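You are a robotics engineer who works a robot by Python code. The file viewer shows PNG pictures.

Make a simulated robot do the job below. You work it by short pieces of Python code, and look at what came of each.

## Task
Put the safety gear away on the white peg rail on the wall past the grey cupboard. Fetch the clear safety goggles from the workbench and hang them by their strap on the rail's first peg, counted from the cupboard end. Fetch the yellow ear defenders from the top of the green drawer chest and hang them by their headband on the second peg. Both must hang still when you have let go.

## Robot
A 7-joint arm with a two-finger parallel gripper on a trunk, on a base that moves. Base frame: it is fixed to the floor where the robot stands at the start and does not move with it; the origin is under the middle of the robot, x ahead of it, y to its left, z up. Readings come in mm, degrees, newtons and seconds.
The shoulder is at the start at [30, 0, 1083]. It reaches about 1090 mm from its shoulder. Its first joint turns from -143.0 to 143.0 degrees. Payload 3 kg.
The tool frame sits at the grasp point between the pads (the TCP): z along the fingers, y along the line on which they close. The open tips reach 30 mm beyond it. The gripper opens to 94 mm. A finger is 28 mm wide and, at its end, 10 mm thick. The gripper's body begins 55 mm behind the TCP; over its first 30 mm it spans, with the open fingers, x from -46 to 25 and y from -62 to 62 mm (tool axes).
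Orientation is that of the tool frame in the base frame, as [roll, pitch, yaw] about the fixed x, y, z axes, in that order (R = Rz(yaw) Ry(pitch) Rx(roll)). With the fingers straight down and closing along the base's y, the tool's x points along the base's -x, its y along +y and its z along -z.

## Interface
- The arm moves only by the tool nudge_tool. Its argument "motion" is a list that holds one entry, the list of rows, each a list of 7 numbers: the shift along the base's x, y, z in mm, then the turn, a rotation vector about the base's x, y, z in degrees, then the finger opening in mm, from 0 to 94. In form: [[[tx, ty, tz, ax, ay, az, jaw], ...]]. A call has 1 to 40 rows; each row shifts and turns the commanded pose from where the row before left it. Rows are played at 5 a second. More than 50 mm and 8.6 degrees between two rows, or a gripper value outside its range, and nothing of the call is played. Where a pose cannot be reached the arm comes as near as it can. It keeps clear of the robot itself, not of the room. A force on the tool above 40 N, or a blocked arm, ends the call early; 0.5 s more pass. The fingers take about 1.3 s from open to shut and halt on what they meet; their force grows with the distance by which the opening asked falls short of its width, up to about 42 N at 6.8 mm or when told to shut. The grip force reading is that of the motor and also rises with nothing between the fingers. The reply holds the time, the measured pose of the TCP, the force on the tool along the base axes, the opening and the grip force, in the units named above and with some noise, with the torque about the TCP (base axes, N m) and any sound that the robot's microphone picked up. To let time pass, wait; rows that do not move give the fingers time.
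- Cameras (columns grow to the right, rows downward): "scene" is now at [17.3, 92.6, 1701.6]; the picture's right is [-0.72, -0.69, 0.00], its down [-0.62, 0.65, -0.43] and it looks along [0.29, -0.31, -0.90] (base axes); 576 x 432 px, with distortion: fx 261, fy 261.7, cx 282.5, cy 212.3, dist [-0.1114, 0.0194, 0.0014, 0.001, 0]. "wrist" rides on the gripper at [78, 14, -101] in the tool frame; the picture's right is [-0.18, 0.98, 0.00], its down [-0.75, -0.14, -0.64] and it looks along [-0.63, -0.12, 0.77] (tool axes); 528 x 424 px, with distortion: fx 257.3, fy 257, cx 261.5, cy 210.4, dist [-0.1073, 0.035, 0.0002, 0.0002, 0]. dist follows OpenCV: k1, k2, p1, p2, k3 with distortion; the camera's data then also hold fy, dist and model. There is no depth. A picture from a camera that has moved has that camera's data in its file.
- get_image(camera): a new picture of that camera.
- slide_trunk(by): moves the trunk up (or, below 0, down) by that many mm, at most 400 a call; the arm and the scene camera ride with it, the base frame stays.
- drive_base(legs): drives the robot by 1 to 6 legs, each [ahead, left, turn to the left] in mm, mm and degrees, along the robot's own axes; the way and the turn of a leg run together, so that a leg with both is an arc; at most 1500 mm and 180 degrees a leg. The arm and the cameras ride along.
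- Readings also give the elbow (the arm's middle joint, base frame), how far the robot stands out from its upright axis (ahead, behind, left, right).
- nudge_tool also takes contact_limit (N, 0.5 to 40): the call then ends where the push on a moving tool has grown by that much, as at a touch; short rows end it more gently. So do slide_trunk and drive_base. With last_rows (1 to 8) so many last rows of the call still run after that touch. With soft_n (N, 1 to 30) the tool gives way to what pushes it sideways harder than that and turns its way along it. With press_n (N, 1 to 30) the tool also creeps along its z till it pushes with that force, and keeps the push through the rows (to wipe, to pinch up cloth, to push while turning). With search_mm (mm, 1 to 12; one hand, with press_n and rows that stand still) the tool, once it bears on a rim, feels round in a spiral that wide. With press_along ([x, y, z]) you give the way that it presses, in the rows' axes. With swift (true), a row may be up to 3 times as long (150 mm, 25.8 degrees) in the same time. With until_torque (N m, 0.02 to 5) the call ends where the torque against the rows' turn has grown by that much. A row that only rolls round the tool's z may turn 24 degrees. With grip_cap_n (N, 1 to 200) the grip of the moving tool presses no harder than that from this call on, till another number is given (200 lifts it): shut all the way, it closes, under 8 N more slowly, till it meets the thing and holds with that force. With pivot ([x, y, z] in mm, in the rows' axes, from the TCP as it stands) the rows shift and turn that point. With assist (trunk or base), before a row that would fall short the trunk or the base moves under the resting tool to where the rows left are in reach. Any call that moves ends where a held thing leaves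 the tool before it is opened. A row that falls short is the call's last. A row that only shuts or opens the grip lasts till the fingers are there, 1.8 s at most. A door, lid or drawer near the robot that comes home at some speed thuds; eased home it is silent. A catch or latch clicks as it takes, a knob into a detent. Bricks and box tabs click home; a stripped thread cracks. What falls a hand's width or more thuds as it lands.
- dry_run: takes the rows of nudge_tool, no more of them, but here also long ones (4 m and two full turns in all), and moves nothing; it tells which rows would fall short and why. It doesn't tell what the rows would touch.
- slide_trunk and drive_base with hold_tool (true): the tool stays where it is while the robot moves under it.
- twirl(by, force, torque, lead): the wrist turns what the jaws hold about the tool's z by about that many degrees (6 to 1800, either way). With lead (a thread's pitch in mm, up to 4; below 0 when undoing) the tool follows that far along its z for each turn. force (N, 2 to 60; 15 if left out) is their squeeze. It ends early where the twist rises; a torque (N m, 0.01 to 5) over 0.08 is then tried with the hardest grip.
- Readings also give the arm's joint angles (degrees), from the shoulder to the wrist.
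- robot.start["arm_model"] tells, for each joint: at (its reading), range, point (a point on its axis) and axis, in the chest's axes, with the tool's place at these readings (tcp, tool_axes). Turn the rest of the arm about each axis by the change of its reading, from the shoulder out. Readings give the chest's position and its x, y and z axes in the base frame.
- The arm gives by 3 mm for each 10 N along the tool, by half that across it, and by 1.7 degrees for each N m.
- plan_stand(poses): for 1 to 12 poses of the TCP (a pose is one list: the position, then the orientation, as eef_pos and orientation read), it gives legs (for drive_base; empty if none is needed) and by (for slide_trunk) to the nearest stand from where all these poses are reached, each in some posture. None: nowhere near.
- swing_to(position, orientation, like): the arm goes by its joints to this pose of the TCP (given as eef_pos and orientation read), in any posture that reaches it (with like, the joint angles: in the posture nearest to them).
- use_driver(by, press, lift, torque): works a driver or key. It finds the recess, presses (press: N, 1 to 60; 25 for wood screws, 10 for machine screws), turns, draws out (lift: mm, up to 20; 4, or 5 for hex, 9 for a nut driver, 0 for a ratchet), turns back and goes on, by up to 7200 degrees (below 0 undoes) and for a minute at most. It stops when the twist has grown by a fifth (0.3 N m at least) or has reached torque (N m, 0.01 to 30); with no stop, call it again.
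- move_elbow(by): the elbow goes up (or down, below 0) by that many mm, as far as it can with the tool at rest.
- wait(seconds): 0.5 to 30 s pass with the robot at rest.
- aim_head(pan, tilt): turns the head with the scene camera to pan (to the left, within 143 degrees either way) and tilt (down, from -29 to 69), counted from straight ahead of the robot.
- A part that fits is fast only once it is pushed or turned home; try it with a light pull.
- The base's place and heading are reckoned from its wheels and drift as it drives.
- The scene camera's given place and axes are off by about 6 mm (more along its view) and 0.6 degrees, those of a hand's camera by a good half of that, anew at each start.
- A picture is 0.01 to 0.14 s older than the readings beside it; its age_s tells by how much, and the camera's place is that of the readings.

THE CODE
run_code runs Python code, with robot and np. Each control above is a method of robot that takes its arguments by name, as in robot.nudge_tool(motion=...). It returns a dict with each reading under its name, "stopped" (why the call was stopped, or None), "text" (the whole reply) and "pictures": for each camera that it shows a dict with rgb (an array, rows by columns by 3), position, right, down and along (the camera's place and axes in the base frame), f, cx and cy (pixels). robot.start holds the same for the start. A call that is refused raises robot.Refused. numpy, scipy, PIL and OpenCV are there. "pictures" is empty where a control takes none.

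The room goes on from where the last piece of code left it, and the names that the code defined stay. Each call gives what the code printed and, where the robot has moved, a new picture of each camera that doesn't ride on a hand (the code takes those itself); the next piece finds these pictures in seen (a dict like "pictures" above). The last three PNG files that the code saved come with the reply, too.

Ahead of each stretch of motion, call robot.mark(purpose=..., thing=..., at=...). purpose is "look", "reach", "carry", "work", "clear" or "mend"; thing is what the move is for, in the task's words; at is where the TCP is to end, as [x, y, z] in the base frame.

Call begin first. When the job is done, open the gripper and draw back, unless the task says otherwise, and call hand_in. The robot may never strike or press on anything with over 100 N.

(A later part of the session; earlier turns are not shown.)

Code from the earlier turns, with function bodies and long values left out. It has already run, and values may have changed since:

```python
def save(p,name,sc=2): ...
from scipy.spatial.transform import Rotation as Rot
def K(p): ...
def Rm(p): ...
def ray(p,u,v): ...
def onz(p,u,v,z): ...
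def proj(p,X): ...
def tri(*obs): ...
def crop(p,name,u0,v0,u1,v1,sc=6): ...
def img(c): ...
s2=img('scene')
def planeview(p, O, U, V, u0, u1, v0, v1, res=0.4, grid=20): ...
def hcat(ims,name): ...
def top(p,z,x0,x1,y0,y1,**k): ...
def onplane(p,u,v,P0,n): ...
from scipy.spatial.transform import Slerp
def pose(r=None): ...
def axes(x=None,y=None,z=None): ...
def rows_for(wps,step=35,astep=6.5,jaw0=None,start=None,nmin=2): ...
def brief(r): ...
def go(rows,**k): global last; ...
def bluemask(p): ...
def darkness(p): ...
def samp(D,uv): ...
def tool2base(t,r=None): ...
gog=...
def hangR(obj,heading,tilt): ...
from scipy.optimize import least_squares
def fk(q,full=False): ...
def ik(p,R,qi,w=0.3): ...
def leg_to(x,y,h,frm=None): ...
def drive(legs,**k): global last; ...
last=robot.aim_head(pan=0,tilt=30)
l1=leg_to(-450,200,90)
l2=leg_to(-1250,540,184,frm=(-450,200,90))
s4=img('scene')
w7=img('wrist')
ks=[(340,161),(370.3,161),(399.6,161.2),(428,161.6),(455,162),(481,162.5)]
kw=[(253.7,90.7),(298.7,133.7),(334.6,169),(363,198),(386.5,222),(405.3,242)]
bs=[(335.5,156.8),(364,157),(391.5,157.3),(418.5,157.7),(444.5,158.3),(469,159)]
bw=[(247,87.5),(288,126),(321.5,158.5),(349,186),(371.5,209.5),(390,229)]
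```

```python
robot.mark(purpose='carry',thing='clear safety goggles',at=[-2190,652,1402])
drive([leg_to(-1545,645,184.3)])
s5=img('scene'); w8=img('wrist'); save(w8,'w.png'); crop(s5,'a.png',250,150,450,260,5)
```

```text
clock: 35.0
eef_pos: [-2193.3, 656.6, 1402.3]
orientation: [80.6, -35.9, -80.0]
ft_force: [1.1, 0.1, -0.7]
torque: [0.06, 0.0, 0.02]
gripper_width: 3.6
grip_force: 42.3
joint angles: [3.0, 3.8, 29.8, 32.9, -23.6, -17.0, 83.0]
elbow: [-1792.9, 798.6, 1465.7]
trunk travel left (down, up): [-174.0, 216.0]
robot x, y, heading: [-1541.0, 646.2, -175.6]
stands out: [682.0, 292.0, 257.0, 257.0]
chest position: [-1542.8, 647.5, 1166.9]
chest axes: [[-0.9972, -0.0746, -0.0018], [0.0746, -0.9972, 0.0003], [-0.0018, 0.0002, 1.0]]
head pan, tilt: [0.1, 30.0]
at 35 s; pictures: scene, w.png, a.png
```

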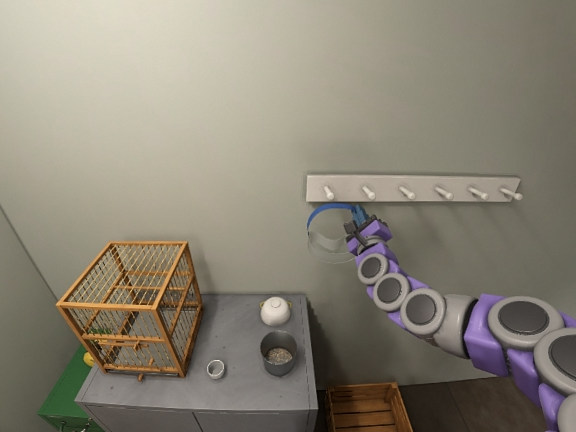

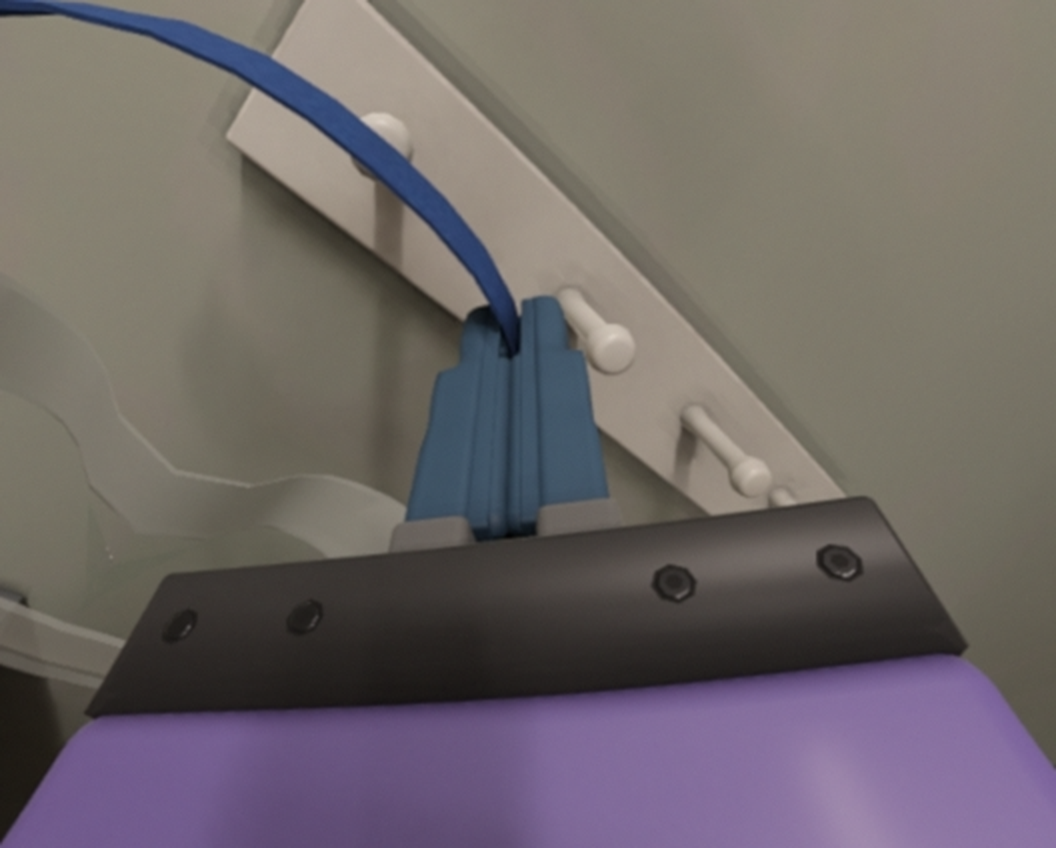

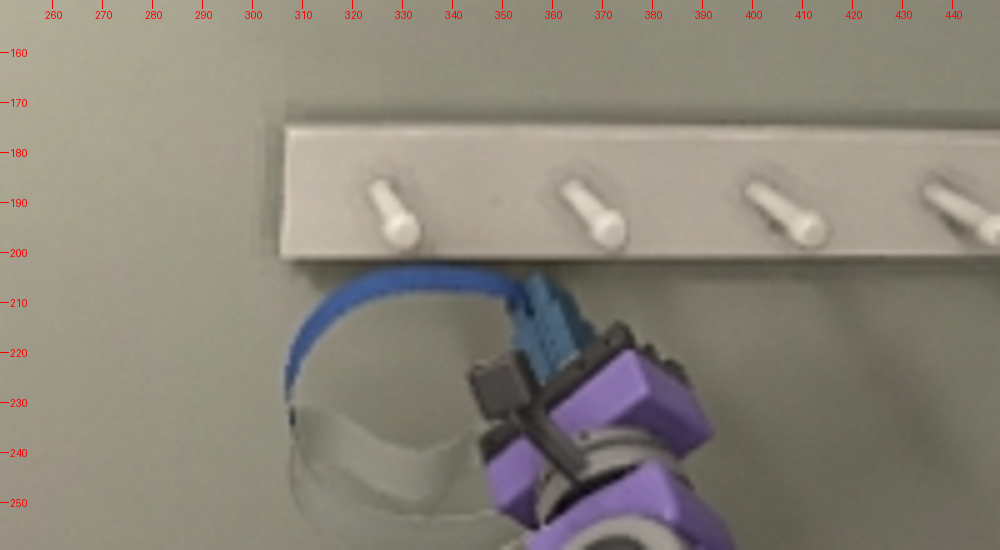

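```python
crop(w8,'b.png',100,0,400,260,4)
print('k1',tri((s5,329.8,195.3),(w8,190,72)),tri((w7,253.7,90.7),(w8,190,72)))
print('k2',tri((s5,371,195.3),(w8,305,174.3)),tri((w7,298.7,133.7),(w8,305,174.3)))
print('k3',tri((s5,411.2,195.3),(w8,375.3,238.3)),tri((w7,334.6,169),(w8,375.3,238.3)))
print('r2',tri((s5,363.8,187.3),(w8,284,150)),tri((w7,288,126),(w8,284,150)))
print('r3',tri((s5,400.5,187.3),(w8,345.5,207.5)))
print('BL',tri((s5,305.5,201),(w8,113,68)))
ap=tool2base(gog['apex']); print(ap,proj(s5,ap),proj(w8,ap), proj(s5,tool2base([0,0,20])))
```

```text
k1 (array([-2284.4,   586. ,  1412.7]), [array([-0.8,  0.6]), array([4. , 0.1])]) (array([-2294. ,   582.5,  1409.1]), [array([ 0., -0.]), array([-0. ,  0.1])])
k2 (array([-2308.8,   714.3,  1407.7]), [array([0.1, 0.1]), array([-0.1, -0.5])]) (array([-2280.3,   701.1,  1411.6]), [array([ 0.5, -0. ]), array([-1.3,  0. ])])
k3 (array([-2312.5,   837.5,  1410.1]), [array([0.2, 0.5]), array([ 0.2, -1.4])]) (array([-2296.7,   823.3,  1410.8]), [array([ 0.2, -0.1]), array([-0.4,  0.2])])
r2 (array([-2387.1,   708. ,  1398.4]), [array([-0.3, -0.1]), array([0.5, 0.7])]) (array([-2375.2,   701.7,  1400.1]), [array([0.6, 0.3]), array([-1.1, -0.5])])
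r3 (array([-2392. ,   832.7,  1399.6]), [array([0.3, 0.5]), array([-0. , -1.4])])
BL (array([-2348.9,   519. ,  1357.2]), [array([-0.3,  0.7]), array([ 2.4, -1.1])])
[-2204.5   599.9  1418.7] [[336.9 207.6]] [[191.6  91.3]] [[356.7 211.4]]
at 35 s; pictures: b.png
```

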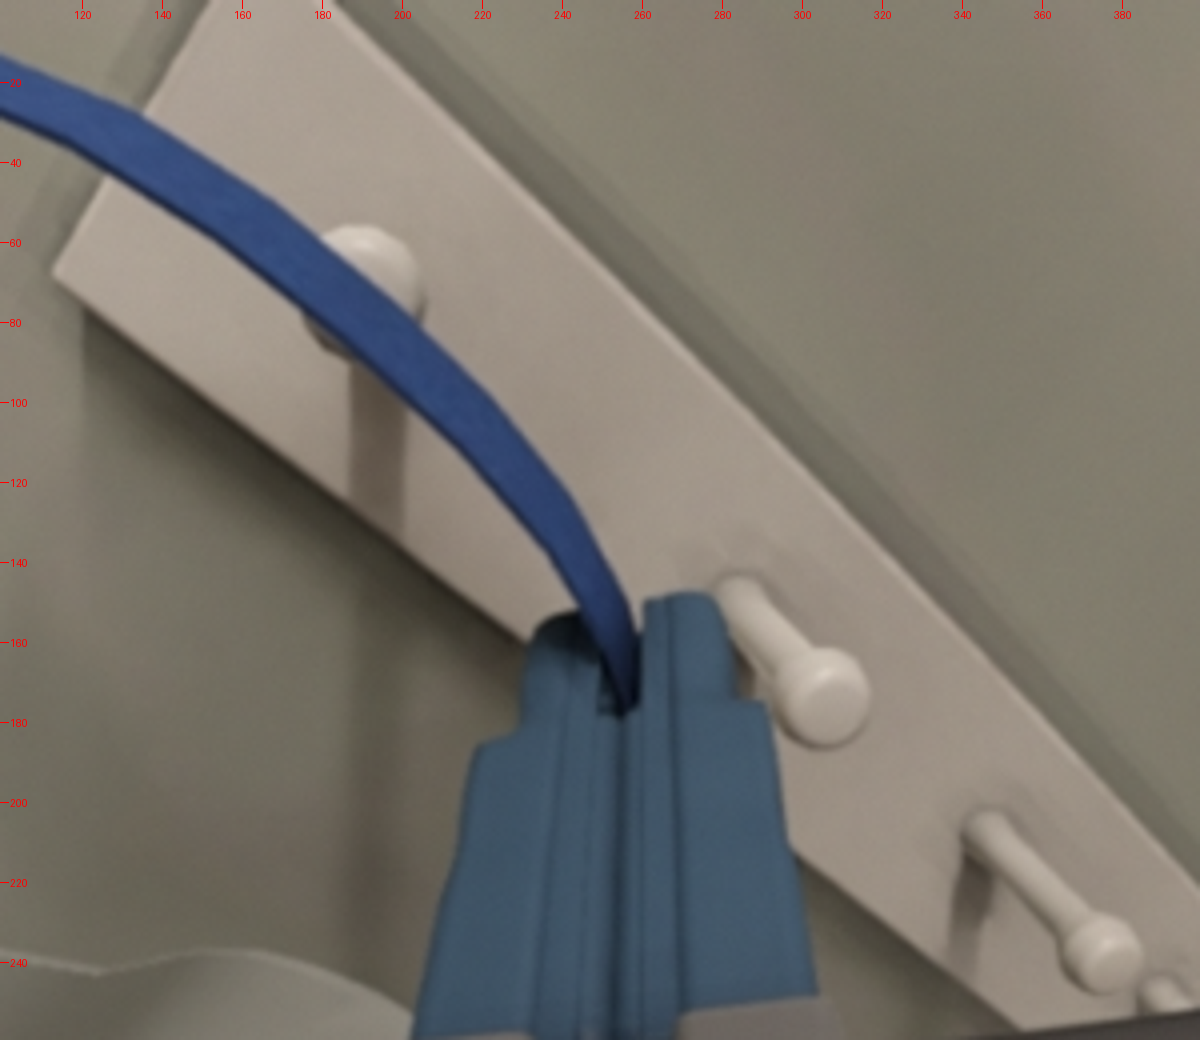

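```python
def railpts(m):
    x,y,z,yaw,sp,L,tl,e1,e2,ht,hb=m
    o=np.array([x,y,z]);t=np.radians(yaw);nn=np.array([np.cos(t),np.sin(t),0]);al=np.array([-np.sin(t),np.cos(t),0]);up=np.array([0,0,1.])
    d=nn*np.cos(np.radians(tl))+up*np.sin(np.radians(tl));P={}
    for i in range(6): P[f'r{i+1}']=o+al*sp*i;P[f'k{i+1}']=o+al*sp*i+d*L
    P['TL']=o-al*e1+up*ht;P['BL']=o-al*e1-up*hb;P['TR']=o+al*(5*sp+e2)+up*ht;P['BR']=o+al*(5*sp+e2)-up*hb
    return P
def adj(p,c,b=None,ctr=None):
    R=Rm(p);pos=np.array(p['position'],float)+R@c[:3];R=R@Rot.from_rotvec(c[3:],degrees=True).as_matrix()
    if b is not None:
        Z=Rot.from_euler('z',b[2],degrees=True).as_matrix();ctr=np.array(ctr,float);pos=Z@(pos-ctr)+ctr+[b[0],b[1],0];R=Z@R
    return {**p,'position':pos,'right':R[:,0],'down':R[:,1],'along':R[:,2]}
OBS=[] # (pic,cam,stand,dict)
OBS.append((s4,0,0,{**{f'k{i+1}':a for i,a in enumerate(ks)},**{f'r{i+1}':a for i,a in enumerate(bs)},'TL':(321.5,147.7),'BL':(320,168.2),'TR':(483.5,150.5),'BR':(477,168.7)}))
OBS.append((w7,1,0,{**{f'k{i+1}':a for i,a in enumerate(kw)},**{f'r{i+1}':a for i,a in enumerate(bw)},'TL':(237,49.5),'TR':(408.3,229.3),'BR':(387,245)}))
OBS.append((s5,0,1,{'k1':(329.8,195.3),'k2':(371,195.3),'k3':(411.2,195.3),'r1':(325.3,187.2),'r2':(363.8,187.3),'r3':(400.5,187.3),'TL':(306.8,175.2),'BL':(305.5,201)}))
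OBS.append((w8,1,1,{'k1':(190,72),'k2':(305,174.3),'k3':(375.3,238.3),'r2':(284,150),'r3':(345.5,207.5),'BL':(112.3,67.5)}))
STANDS={0:([-1237,555,0],[6,6,.5])}
def fitrail(ref):
    keys=[k for k in STANDS if k!=ref]
    def f(v):
        m=v[:11];cams=[v[11:17],v[17:23]];P=railpts(m);res=[]
        for p,c,st,ob in OBS:
            if st==ref:q=adj(p,cams[c])
            else:
                i=keys.index(st);q=adj(p,cams[c],v[23+3*i:26+3*i],STANDS[st][0])
            res+=list(((proj(q,[P[k] for k in ob])-np.array(list(ob.values())))/0.5).ravel())
        res+=list(cams[0]/[4,4,6,.5,.5,.5])+list(cams[1]/[2,2,3,.3,.3,.3])
        for i,k in enumerate(keys): res+=list(v[23+3*i:26+3*i]/STANDS[k][1])
        return np.array(res)
    v0=np.r_[-2380,583,1399,4.3,125,80,8,62,62,43,43,np.zeros(12+3*len(keys))]
    s=least_squares(f,v0);sd=np.sqrt(np.diag(np.linalg.inv(s.jac.T@s.jac)))
    print('rms',np.sqrt(np.mean(s.fun**2)));print(s.x);print(sd);return s.x
v=fitrail(1);RP=railpts(v[:11]);print({k:RP[k] for k in('r1','k1','r2','k2')})
```

```text
rms 0.4177718015094795
[-2355.3   578.4  1402.5     5.    123.1    74.5     7.1    61.1    59.
    39.5    47.5    -1.5     0.4    -0.2    -0.3    -0.1    -0.1     0.3
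     0.1     0.4     0.1     0.2    -0.1    -1.7     0.9    -0.1]
[4.6 2.4 2.3 0.3 1.3 1.1 0.3 0.9 1.9 0.8 0.8 2.8 2.6 5.2 0.2 0.2 0.2 1.9
 1.9 2.9 0.2 0.2 0.1 3.5 3.7 0.2]
{'r1': array([-2355.3,   578.4,  1402.5]), 'k1': array([-2281.6,   584.8,  1411.7]), 'r2': array([-2366.1,   701. ,  1402.5]), 'k2': array([-2292.4,   707.5,  1411.7])}
at 35 s; pictures: none, as the robot has not moved
```

```python
Rh=hangR(gog,184.8,8); off=Rh.apply(gog['apex'])
a1=np.array([-2255,587,1442.]);a2=np.array([-2318,581.6,1436.])
rows=rows_for([(a1-off,Rh,0),(a2-off,Rh,0)],step=18)
print(len(rows),robot.dry_run(motion=[rows])['text'])
robot.mark(purpose='carry',thing='clear safety goggles',at=list(a2-off-[0,0,21]))
go(rows)
s6=img('scene'); w9=img('wrist'); save(w9,'w.png'); crop(s6,'a.png',270,140,420,260,7)
```

```text
9 every row is in reach
clock: 37.7
eef_pos: [-2308.2, 638.0, 1418.7]
orientation: [80.2, -35.7, -79.0]
ft_force: [-0.3, -0.5, -1.5]
torque: [0.05, 0.02, -0.02]
gripper_width: 3.6
grip_force: 41.9
joint angles: [-20.4, 7.1, 30.9, 22.7, -26.5, -11.9, 93.0]
elbow: [-1874.9, 741.3, 1459.8]
joints allow a turn about the tool's z of: [80.0, -350.0]
trunk travel left (down, up): [-174.0, 216.0]
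robot x, y, heading: [-1540.9, 646.3, -175.6]
stands out: [799.0, 291.0, 257.0, 257.0]
chest position: [-1543.5, 646.8, 1167.7]
chest axes: [[-0.9972, -0.0747, -0.0025], [0.0747, -0.9972, 0.0], [-0.0025, -0.0002, 1.0]]
head pan, tilt: [0.1, 30.0]
at 38 s; pictures: scene, w.png, a.png
```

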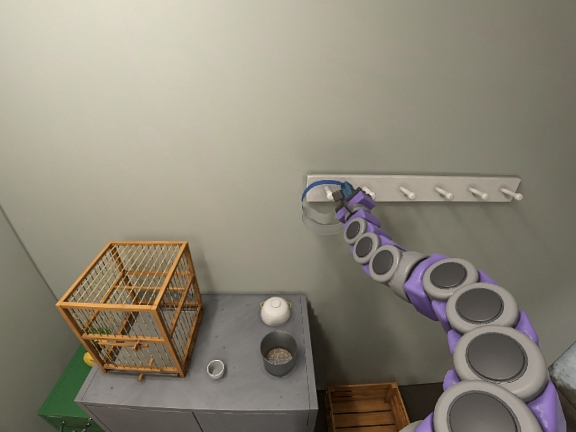

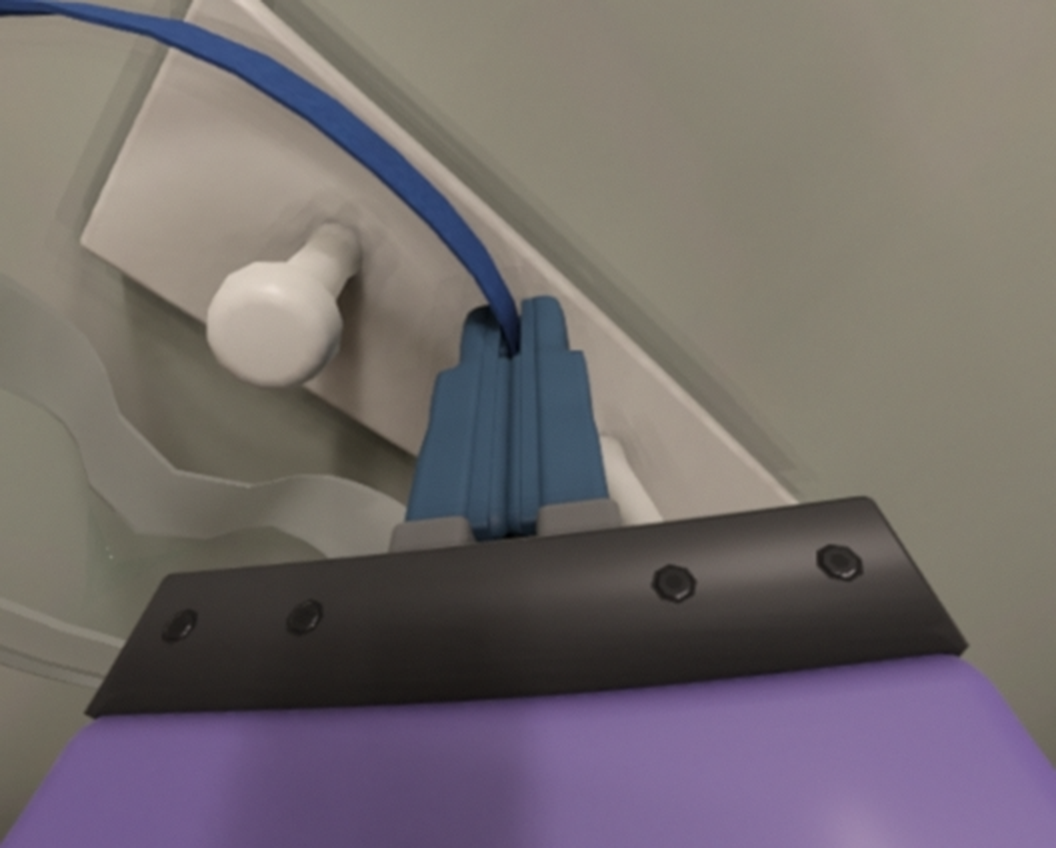

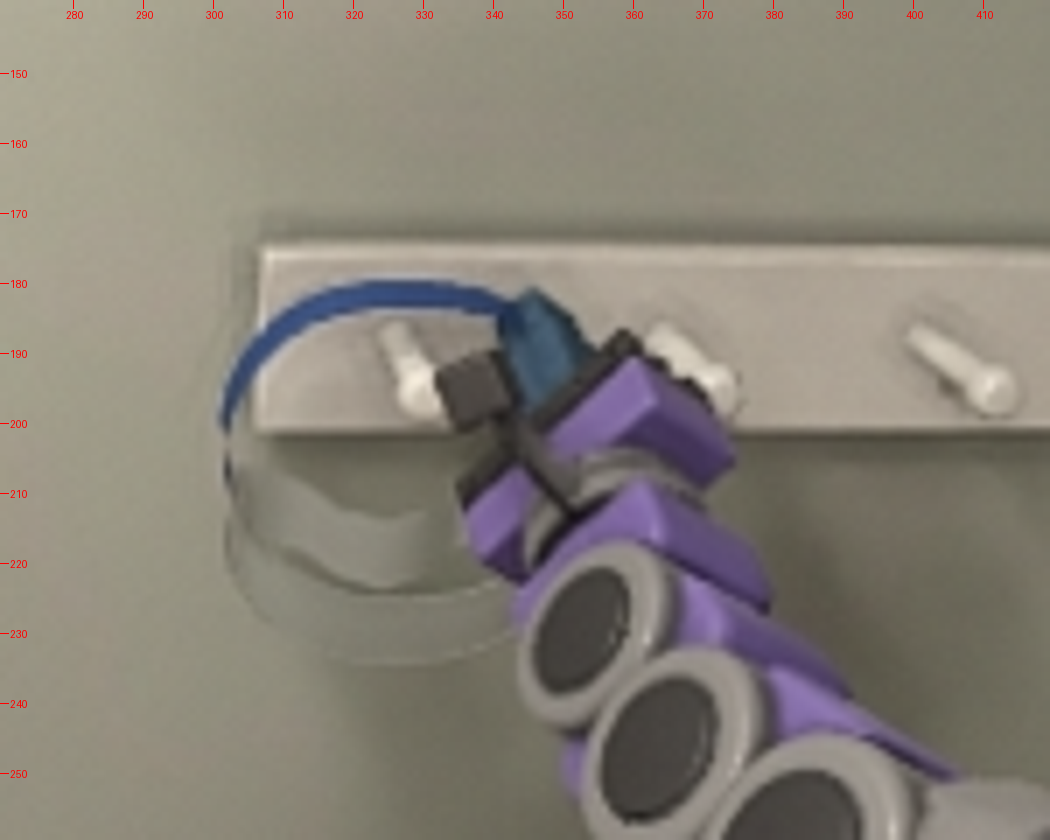

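```python
OBS.append((w9,1,1,{'k1':(136,162.5),'r1':(168,123.5),'BL':(40,121)}))
v=fitrail(1);RP=railpts(v[:11]);print({k:RP[k] for k in('r1','k1','r2','k2')})
print(tri((w8,190,72),(w9,136,162.5)),tri((w8,112.3,67.5),(w9,40,121)))
print('apex',tool2base(gog['apex']),'com',tool2base(gog['com']))
d=np.linalg.norm(RP['k1']-w9['position']);print('knob r',np.degrees(np.arccos(ray(w9,103.5,162)@ray(w9,171,162)))/2*np.pi/180*d)
d=np.linalg.norm(RP['r1']-w9['position']);print('peg r',np.arccos(ray(w9,157,116)@ray(w9,179.5,130))/2*d)
```

```text
rms 0.5479896879140712
[-2364.2   577.8  1401.3     5.1   126.     77.      6.6    62.1    60.7
    40.     49.2    -3.6     0.3    -8.8    -0.2    -0.1    -0.1     0.3
     0.2     2.6     0.2     0.1    -0.2     5.1    -1.6    -0.2]
[2.9 2.  2.1 0.2 0.6 0.7 0.2 0.5 1.8 0.8 0.5 2.5 2.6 3.9 0.2 0.2 0.1 1.9
 1.9 2.7 0.1 0.1 0.1 2.3 3.3 0.2]
{'r1': array([-2364.2,   577.8,  1401.3]), 'k1': array([-2288. ,   584.5,  1410.1]), 'r2': array([-2375.3,   703.3,  1401.3]), 'k2': array([-2299.1,   710. ,  1410.1])}
(array([-2285.9,   583.4,  1410.6]), [array([-0.3, -0.3]), array([0.6, 0.4])]) (array([-2357.7,   514. ,  1351.8]), [array([0.1, 0. ]), array([-0.1, -0.1])])
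apex [-2318.6   581.1  1435.1] com [-2311.2   582.   1314.4]
knob r 11.81821800624565
peg r 7.912181586350198
at 38 s; pictures: none, as the robot has not moved
```

```python
go([[-2,0,-5,0,0,0,0],[-2,0,-5,0,0,0,0],[-1.5,0,-5,0,0,0,0],[0,0,-3,0,0,0,0],[0,0,-2,0,0,0,0],[0,0,-1.5,0,0,0,0],[0,0,-1.5,0,0,0,0],[0,0,-1.5,0,0,0,0]],contact_limit=1.5)
print('apex',tool2base(gog['apex']))
w10=img('wrist'); save(w10,'w.png')
```

```text
clock: 39.7
eef_pos: [-2312.6, 640.6, 1395.4]
orientation: [80.2, -35.7, -79.1]
ft_force: [0.2, 0.8, -0.8]
torque: [0.05, -0.01, -0.01]
gripper_width: 3.6
grip_force: 42.3
joint angles: [-17.8, 8.4, 29.8, 23.4, -29.1, -13.4, 97.6]
elbow: [-1883.2, 740.6, 1452.7]
joints allow a turn about the tool's z of: [80.0, -350.0]
trunk travel left (down, up): [-174.0, 216.0]
robot x, y, heading: [-1540.9, 646.2, -175.6]
stands out: [803.0, 291.0, 257.0, 257.0]
chest position: [-1543.4, 646.6, 1171.7]
chest axes: [[-0.9972, -0.0747, -0.0024], [0.0747, -0.9972, 0.0001], [-0.0024, -0.0001, 1.0]]
head pan, tilt: [0.1, 30.0]
apex [-2323.1   583.7  1411.8]
at 40 s; pictures: scene, w.png
```

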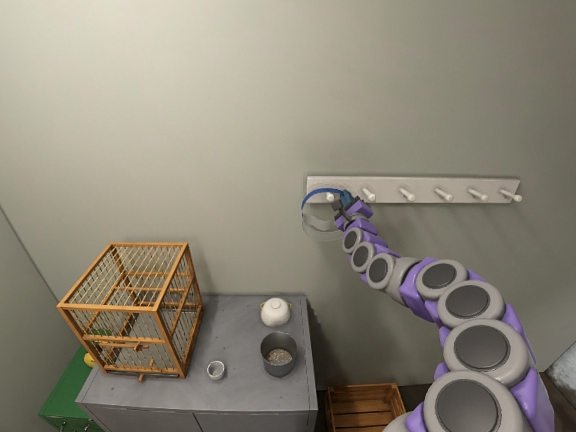

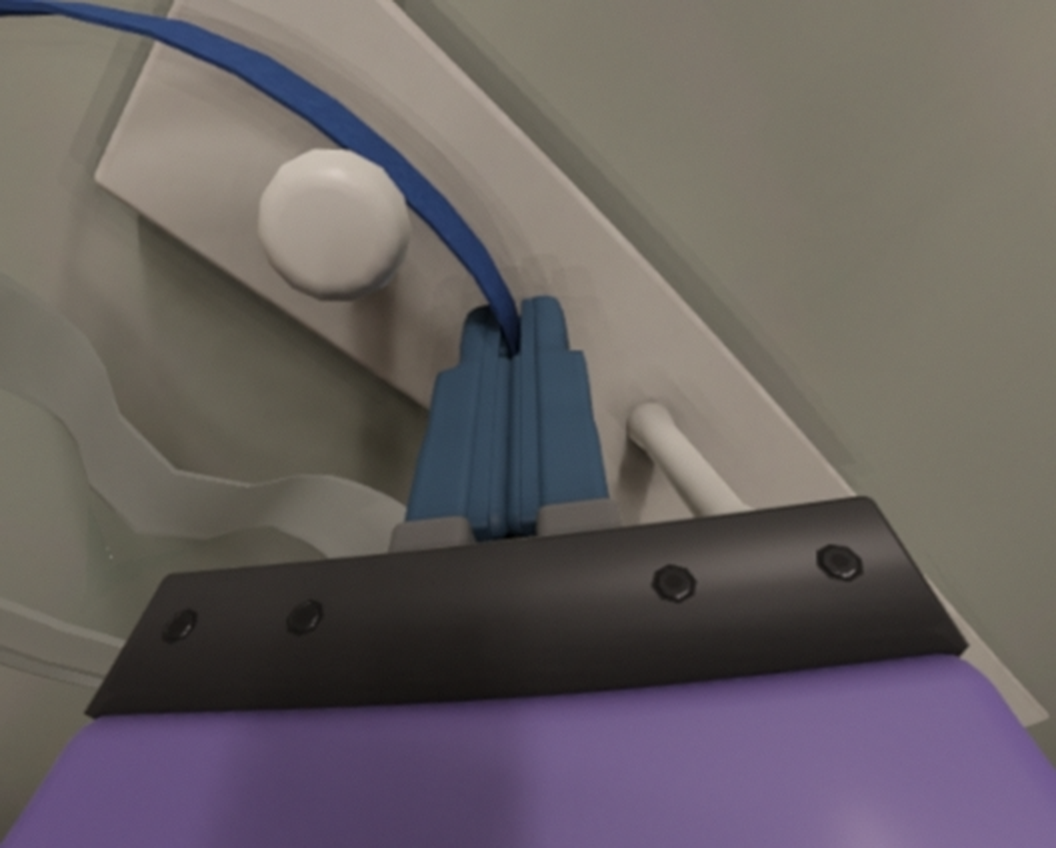

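```python
print(tri((w8,190,72),(w9,136,162.5),(w10,166,111.5)))
go([[0,-1.5,-1,0,0,0,0],[0,-.7,-1,0,0,0,0],[0,0,-1,0,0,0,0],[0,0,-1,0,0,0,0]],contact_limit=1.2)
print('apex',tool2base(gog['apex']))
w11=img('wrist'); save(w11,'w.png')
```

```text
(array([-2286. ,   583.6,  1410.5]), [array([-0.2,  0. ]), array([0.9, 0.8]), array([-0.7, -1.1])])
clock: 40.7
eef_pos: [-2313.1, 638.8, 1395.0]
orientation: [80.2, -35.7, -79.0]
ft_force: [0.2, -0.1, -1.2]
torque: [0.09, -0.02, 0.0]
gripper_width: 3.6
grip_force: 41.8
joint angles: [-17.9, 8.4, 29.8, 23.4, -29.0, -13.4, 97.5]
elbow: [-1882.0, 737.7, 1451.0]
joints allow a turn about the tool's z of: [80.0, -350.0]
trunk travel left (down, up): [-180.0, 210.0]
robot x, y, heading: [-1540.9, 646.3, -175.6]
stands out: [803.0, 291.0, 257.0, 257.0]
chest position: [-1543.5, 646.6, 1171.7]
chest axes: [[-0.9972, -0.0747, -0.0025], [0.0747, -0.9972, 0.0], [-0.0025, -0.0001, 1.0]]
head pan, tilt: [0.1, 30.0]
stopped in row 2: the force on the tool changed by as much as was asked; the commanded pose now lies on the row's line, as far along as the tool got
apex [-2323.5   581.9  1411.4]
at 41 s; pictures: scene, w.png
```

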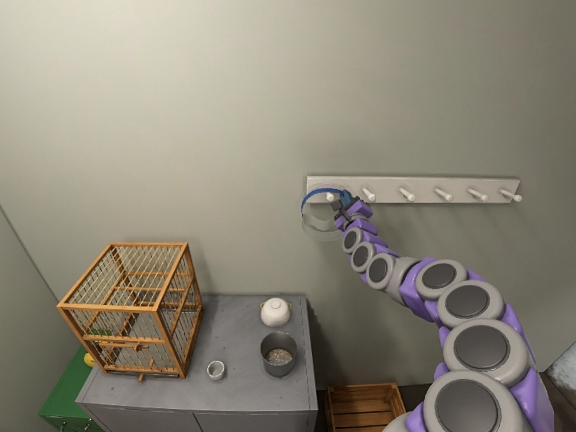

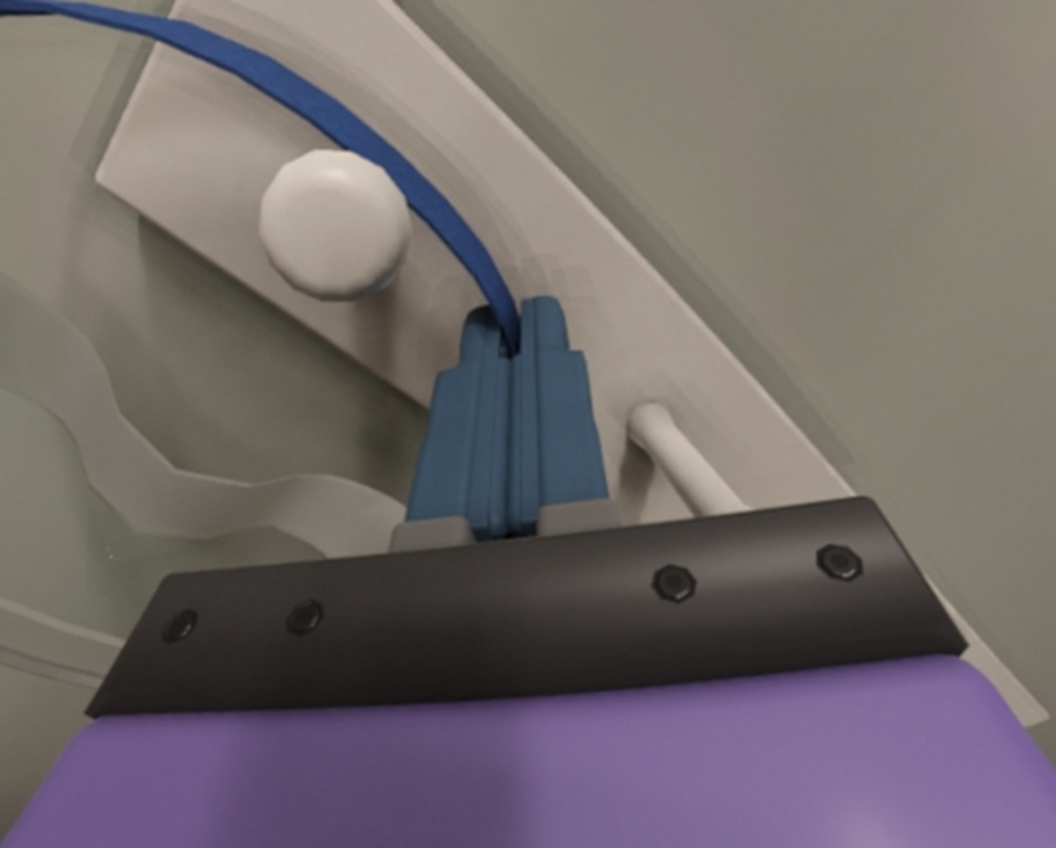

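```python
p,R=pose(); back=-R.apply([0,0,1.])
robot.mark(purpose='clear',thing='clear safety goggles',at=list(p+back*110))
go([[0,0,0,0,0,0,8],[0,0,0,0,0,0,16],[0,0,0,0,0,0,28]])
w12=img('wrist'); save(w12,'w.png')
```

```text
clock: 42.0
eef_pos: [-2313.3, 639.0, 1396.8]
orientation: [80.3, -35.7, -79.1]
ft_force: [-0.5, 0.1, -1.0]
mean force: [-0.03, -0.06, -0.09]
torque: [0.01, -0.01, 0.01]
gripper_width: 27.8
grip_force: 0.1
joint angles: [-18.0, 8.4, 29.7, 23.3, -28.7, -13.3, 97.4]
elbow: [-1885.7, 737.1, 1454.5]
joints allow a turn about the tool's z of: [80.0, -350.0]
trunk travel left (down, up): [-180.0, 210.0]
robot x, y, heading: [-1540.9, 646.2, -175.6]
stands out: [805.0, 291.0, 257.0, 257.0]
chest position: [-1543.4, 646.6, 1171.7]
chest axes: [[-0.9972, -0.0747, -0.0024], [0.0747, -0.9972, 0.0], [-0.0024, -0.0001, 1.0]]
head pan, tilt: [0.1, 30.0]
at 42 s; pictures: scene, w.png
```

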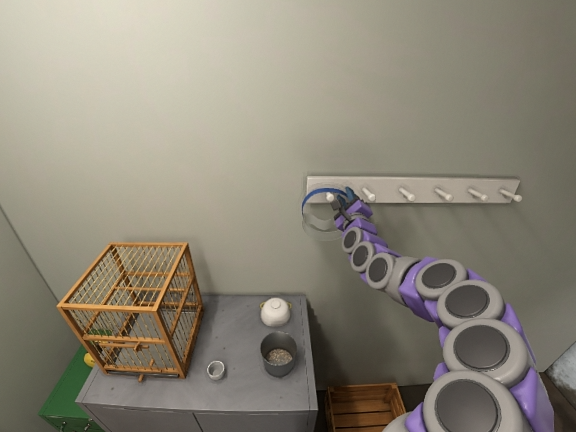

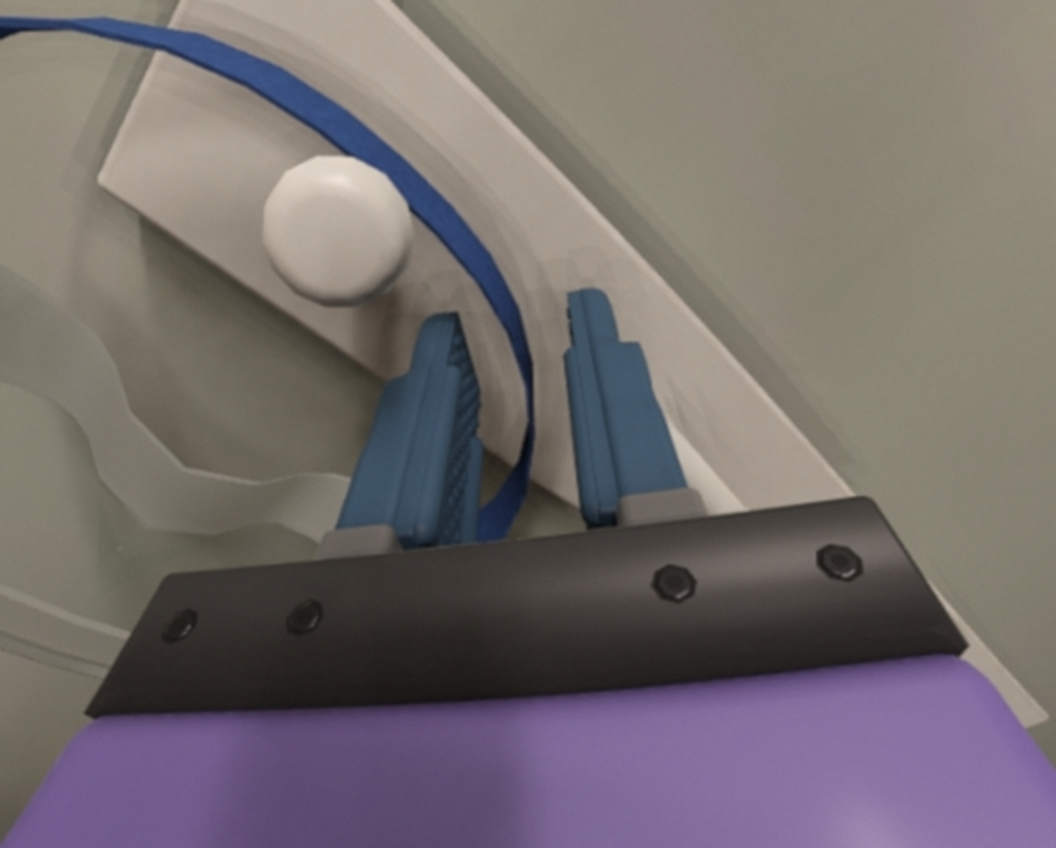

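```python
crop(s4,'a.png',90,270,180,370,9)
print('cup near',tri((s2,23.5,286.5),(s4,137,311)))
print('cage top FL',tri((s2,33,203),(s4,138.5,241)),'FR',tri((s2,81,194),(s4,218,239)),'BL',tri((s2,32.5,191.5),(s4,166.5,202.5)))
print('cage FL',tri((s4,138.5,241),(s5,57,304)),'FR',tri((s4,218,239),(s5,155.5,308)),'BL',tri((s4,166.5,202.5),(s5,110,242)))
print('chest FL',onz(s4,97,352.5,615),'BL',onz(s4,129.5,290,615),onz(s2,1.5,287,615))
print('knob',onplane(s4,2,344,[-1700,-520,0],np.array([-.08,1,0])))
for u,v in [(23.5,286.5),(26,279),(47,279),(40,276.5),(40,285.5)]: print(onz(s2,u,v,655))
for u,v in [(137,311),(143,301),(146,296)]: print(onz(s4,u,v,655))
```

```text
cup near (array([-2085.3,  -355.6,   696.8]), [array([-1.1, -0.3]), array([1. , 0.8])])
cage top FL (array([-1938.2,   -94.3,  1257.1]), [array([0.1, 0.1]), array([-0.2, -0.2])]) FR (array([-2009.1,   151.9,  1226.3]), [array([0.3, 0.1]), array([-0.4, -0.3])]) BL (array([-2205.2,  -116.8,  1257.5]), [array([0.2, 0.1]), array([-0.2, -0.2])])
cage FL (array([-1964.6,  -114.9,  1236.9]), [array([-0.2, -0.2]), array([0.2, 0.2])]) FR (array([-1985.9,   161.6,  1242.3]), [array([-0.1, -0. ]), array([0.1, 0.1])]) BL (array([-2222.3,  -126.3,  1247.7]), [array([-0.1, -0.1]), array([0.1, 0.2])])
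chest FL [-1894.2  -499.    615. ] BL [-2293.2  -549.4   615. ] [-2325.6  -532.3   615. ]
knob [-1663.8  -517.1  1022.1]
[-2154.   -370.2   655. ]
[-2247.7  -362.5   655. ]
[-2148.7  -227.8   655. ]
[-2217.2  -273.8   655. ]
[-2092.9  -268.8   655. ]
[-2120.8  -394.3   655. ]
[-2188.9  -394.7   655. ]
[-2224.9  -395.1   655. ]
at 42 s; pictures: a.png
```

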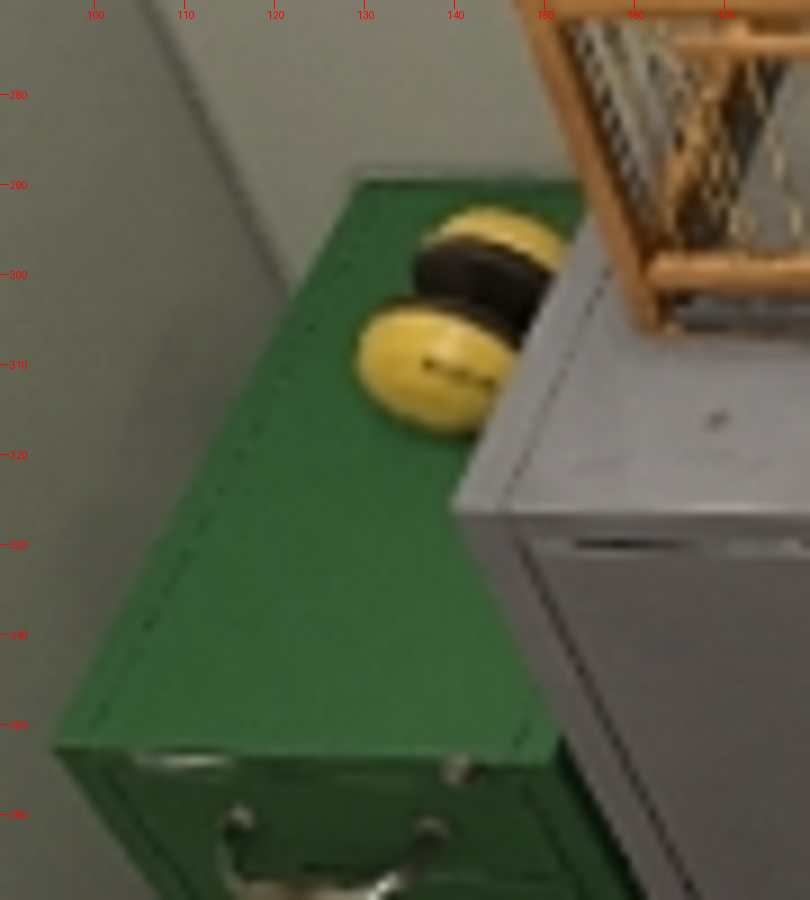

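```python
def rb(a,l,z,st=None):
    x,y,h=st if st is not None else last['robot x, y, heading']; return np.array([x,y,0])+Rot.from_euler('z',h,degrees=True).apply([a,l,z])
p,R=pose(); back=-R.apply([0,0,1.])
Rt=axes(x=[.45,-.89,0],z=[0,0,-1])
T=rb(440,-80,1130)
rows=rows_for([(p+back*85,R,28),(rb(600,-70,1310),Slerp([0,1],Rot.concatenate([R,Rt]))(0.35),40),(T,Rt,50)],jaw0=28)
print(len(rows),robot.dry_run(motion=[rows])['text'])
print(np.array(rows)[:8])
e=list(Rt.as_euler('xyz',degrees=True))
print(robot.plan_stand(poses=[[-2090,-300,665]+e,[-2090,-300,800]+e])['text'])
```

```text
22 every row is in reach
[[ 15.3   1.1  -1.1   0.    0.    0.   28. ]
 [ 29.5   2.3  -3.1   0.    0.    0.   28. ]
 [ 30.7   3.1  -5.2   0.    0.    0.   28. ]
 [ 20.5   3.4  -6.8   2.   -3.    1.5  29.2]
 [ 16.2   3.8  -9.5   3.2  -4.7   2.4  31.1]
 [ 13.5   4.1 -11.7   3.2  -4.7   2.4  33.1]
 [ 11.9   4.1 -13.2   3.2  -4.7   2.4  35. ]
 [ 11.4   3.9 -14.    3.2  -4.7   2.4  36.9]]
legs: [[75.0, 450.0, 0.0]]
by: -100.0
at 42 s; pictures: scene
```

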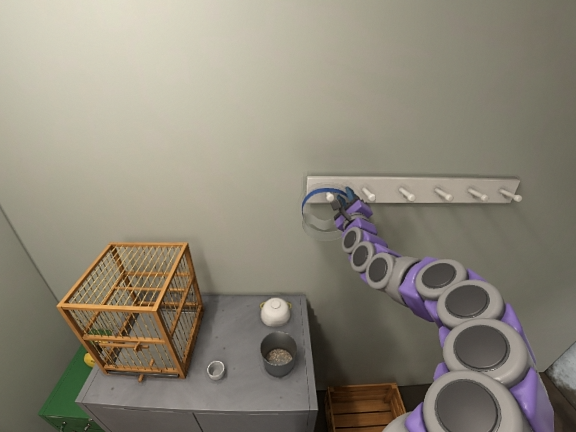

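```python
robot.mark(purpose='clear',thing='clear safety goggles',at=list(T))
go(rows)
s7=img('scene'); crop(s7,'a.png',270,150,420,270,7)
```

```text
clock: 47.9
eef_pos: [-1984.4, 690.1, 1127.6]
orientation: [-180.0, -0.1, -63.3]
ft_force: [0.6, -0.5, -1.4]
torque: [0.01, -0.02, -0.02]
gripper_width: 49.4
grip_force: 0.1
joint angles: [3.2, 6.0, 13.8, 28.8, -34.8, 16.7, 79.1]
elbow: [-1833.4, 736.1, 1530.6]
joints allow a turn about the tool's z of: [150.0, -260.0]
trunk travel left (down, up): [-180.0, 210.0]
robot x, y, heading: [-1540.9, 646.3, -175.6]
stands out: [498.0, 291.0, 257.0, 257.0]
chest position: [-1542.6, 647.4, 1171.6]
chest axes: [[-0.9972, -0.0747, -0.0019], [0.0747, -0.9972, 0.0001], [-0.0019, -0.0001, 1.0]]
head pan, tilt: [0.1, 30.0]
at 48 s; pictures: scene, a.png
```

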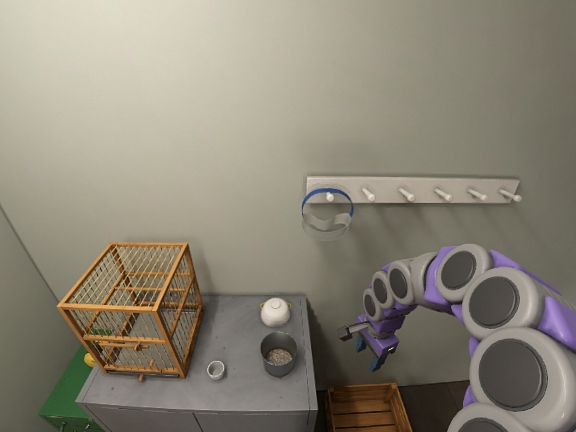

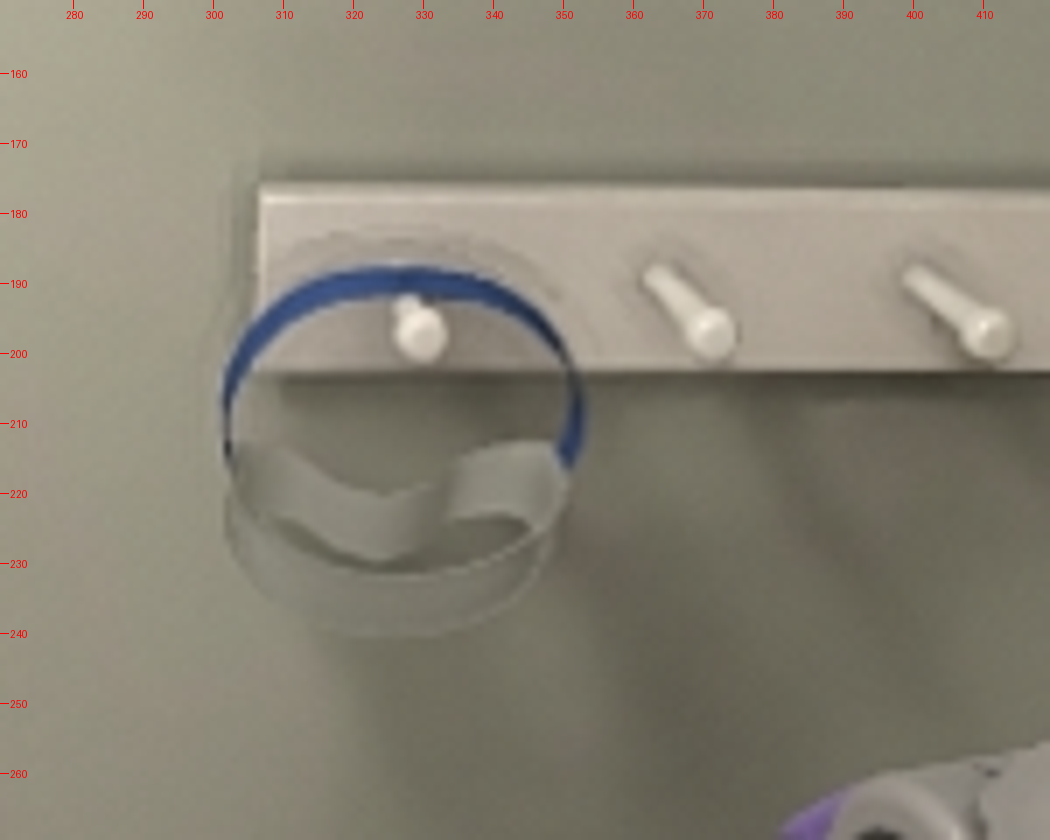

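```python
st=(-1380,-190,184.4)
robot.mark(purpose='reach',thing='yellow ear defenders',at=list(rb(440,-80,1128,st)))
l1=leg_to(-1395,430,184.4); l2=leg_to(*st,frm=(-1395,430,184.4))
drive([l1,l2])
last=robot.aim_head(pan=0,tilt=52)
s8=img('scene'); save(s8,'s.png'); w13=img('wrist'); save(w13,'w.png')
```

```text
clock: 53.3
eef_pos: [-1829.1, -146.1, 1128.0]
orientation: [179.9, 0.0, -63.7]
ft_force: [-0.3, 0.3, 0.4]
torque: [-0.03, -0.03, -0.01]
gripper_width: 49.4
grip_force: 0.0
joint angles: [3.2, 6.0, 13.7, 28.8, -34.7, 16.7, 79.1]
elbow: [-1677.4, -103.2, 1526.2]
trunk travel left (down, up): [-180.0, 210.0]
robot x, y, heading: [-1387.1, -192.9, -176.0]
stands out: [498.0, 299.0, 262.0, 264.0]
chest position: [-1387.4, -192.0, 1172.0]
chest axes: [[-0.9978, -0.0661, -0.0018], [0.0661, -0.9978, 0.0001], [-0.0018, 0.0, 1.0]]
head pan, tilt: [0.1, 30.0]
at 55 s; pictures: scene, s.png, w.png
```

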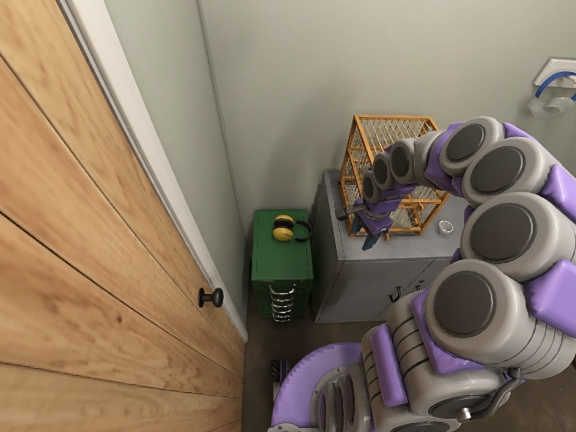

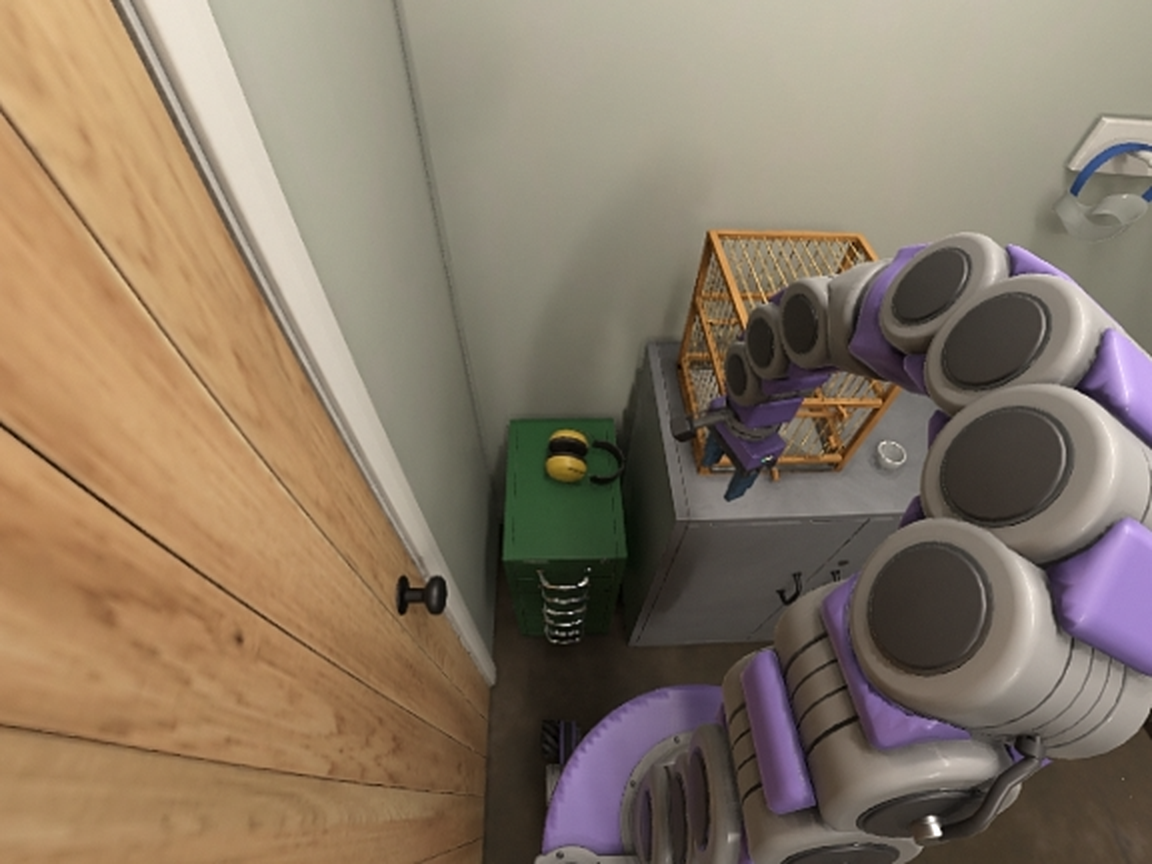

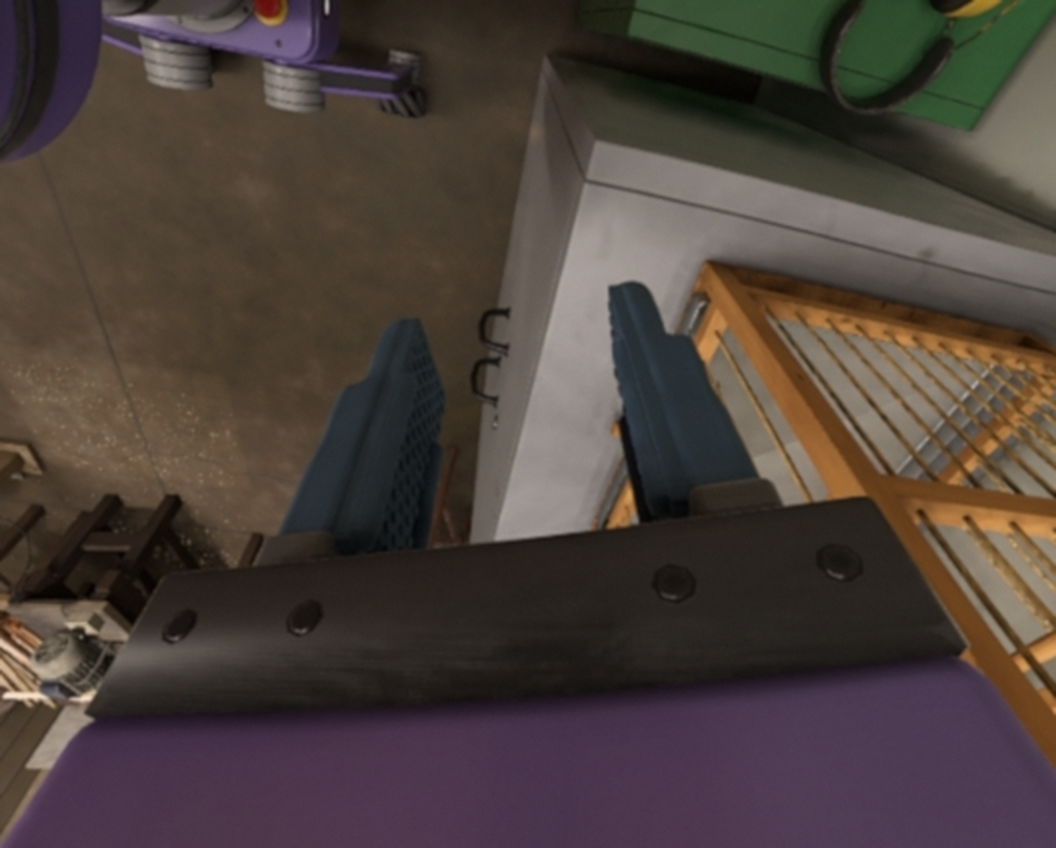

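```python
crop(s8,'a.png',240,160,360,300,8)
crop(w13,'b.png',260,0,528,150,4)
SC=v[11:17].copy(); WC=v[17:23].copy()
s8a=adj(s8,SC)
print('cup top FL',tri((s8a,338.5,259.5),(w13,297.5,70.5)))
print('cup bot FL',tri((s8a,315,322.5),(w13,273.5,28)))
print('chest BR',tri((s8a,306.5,209.7),(w13,486,64.5)))
print('chest FR',tri((s8a,313,278.7),(w13,314.5,17.5)))
```

```text
Traceback (most recent call last):
  File "code34", line 4, in <module>
    SC=v[11:17].copy(); WC=v[17:23].copy()
       ~^^^^^^^
TypeError: 'int' object is not subscriptable
at 55 s; pictures: a.png, b.png
```

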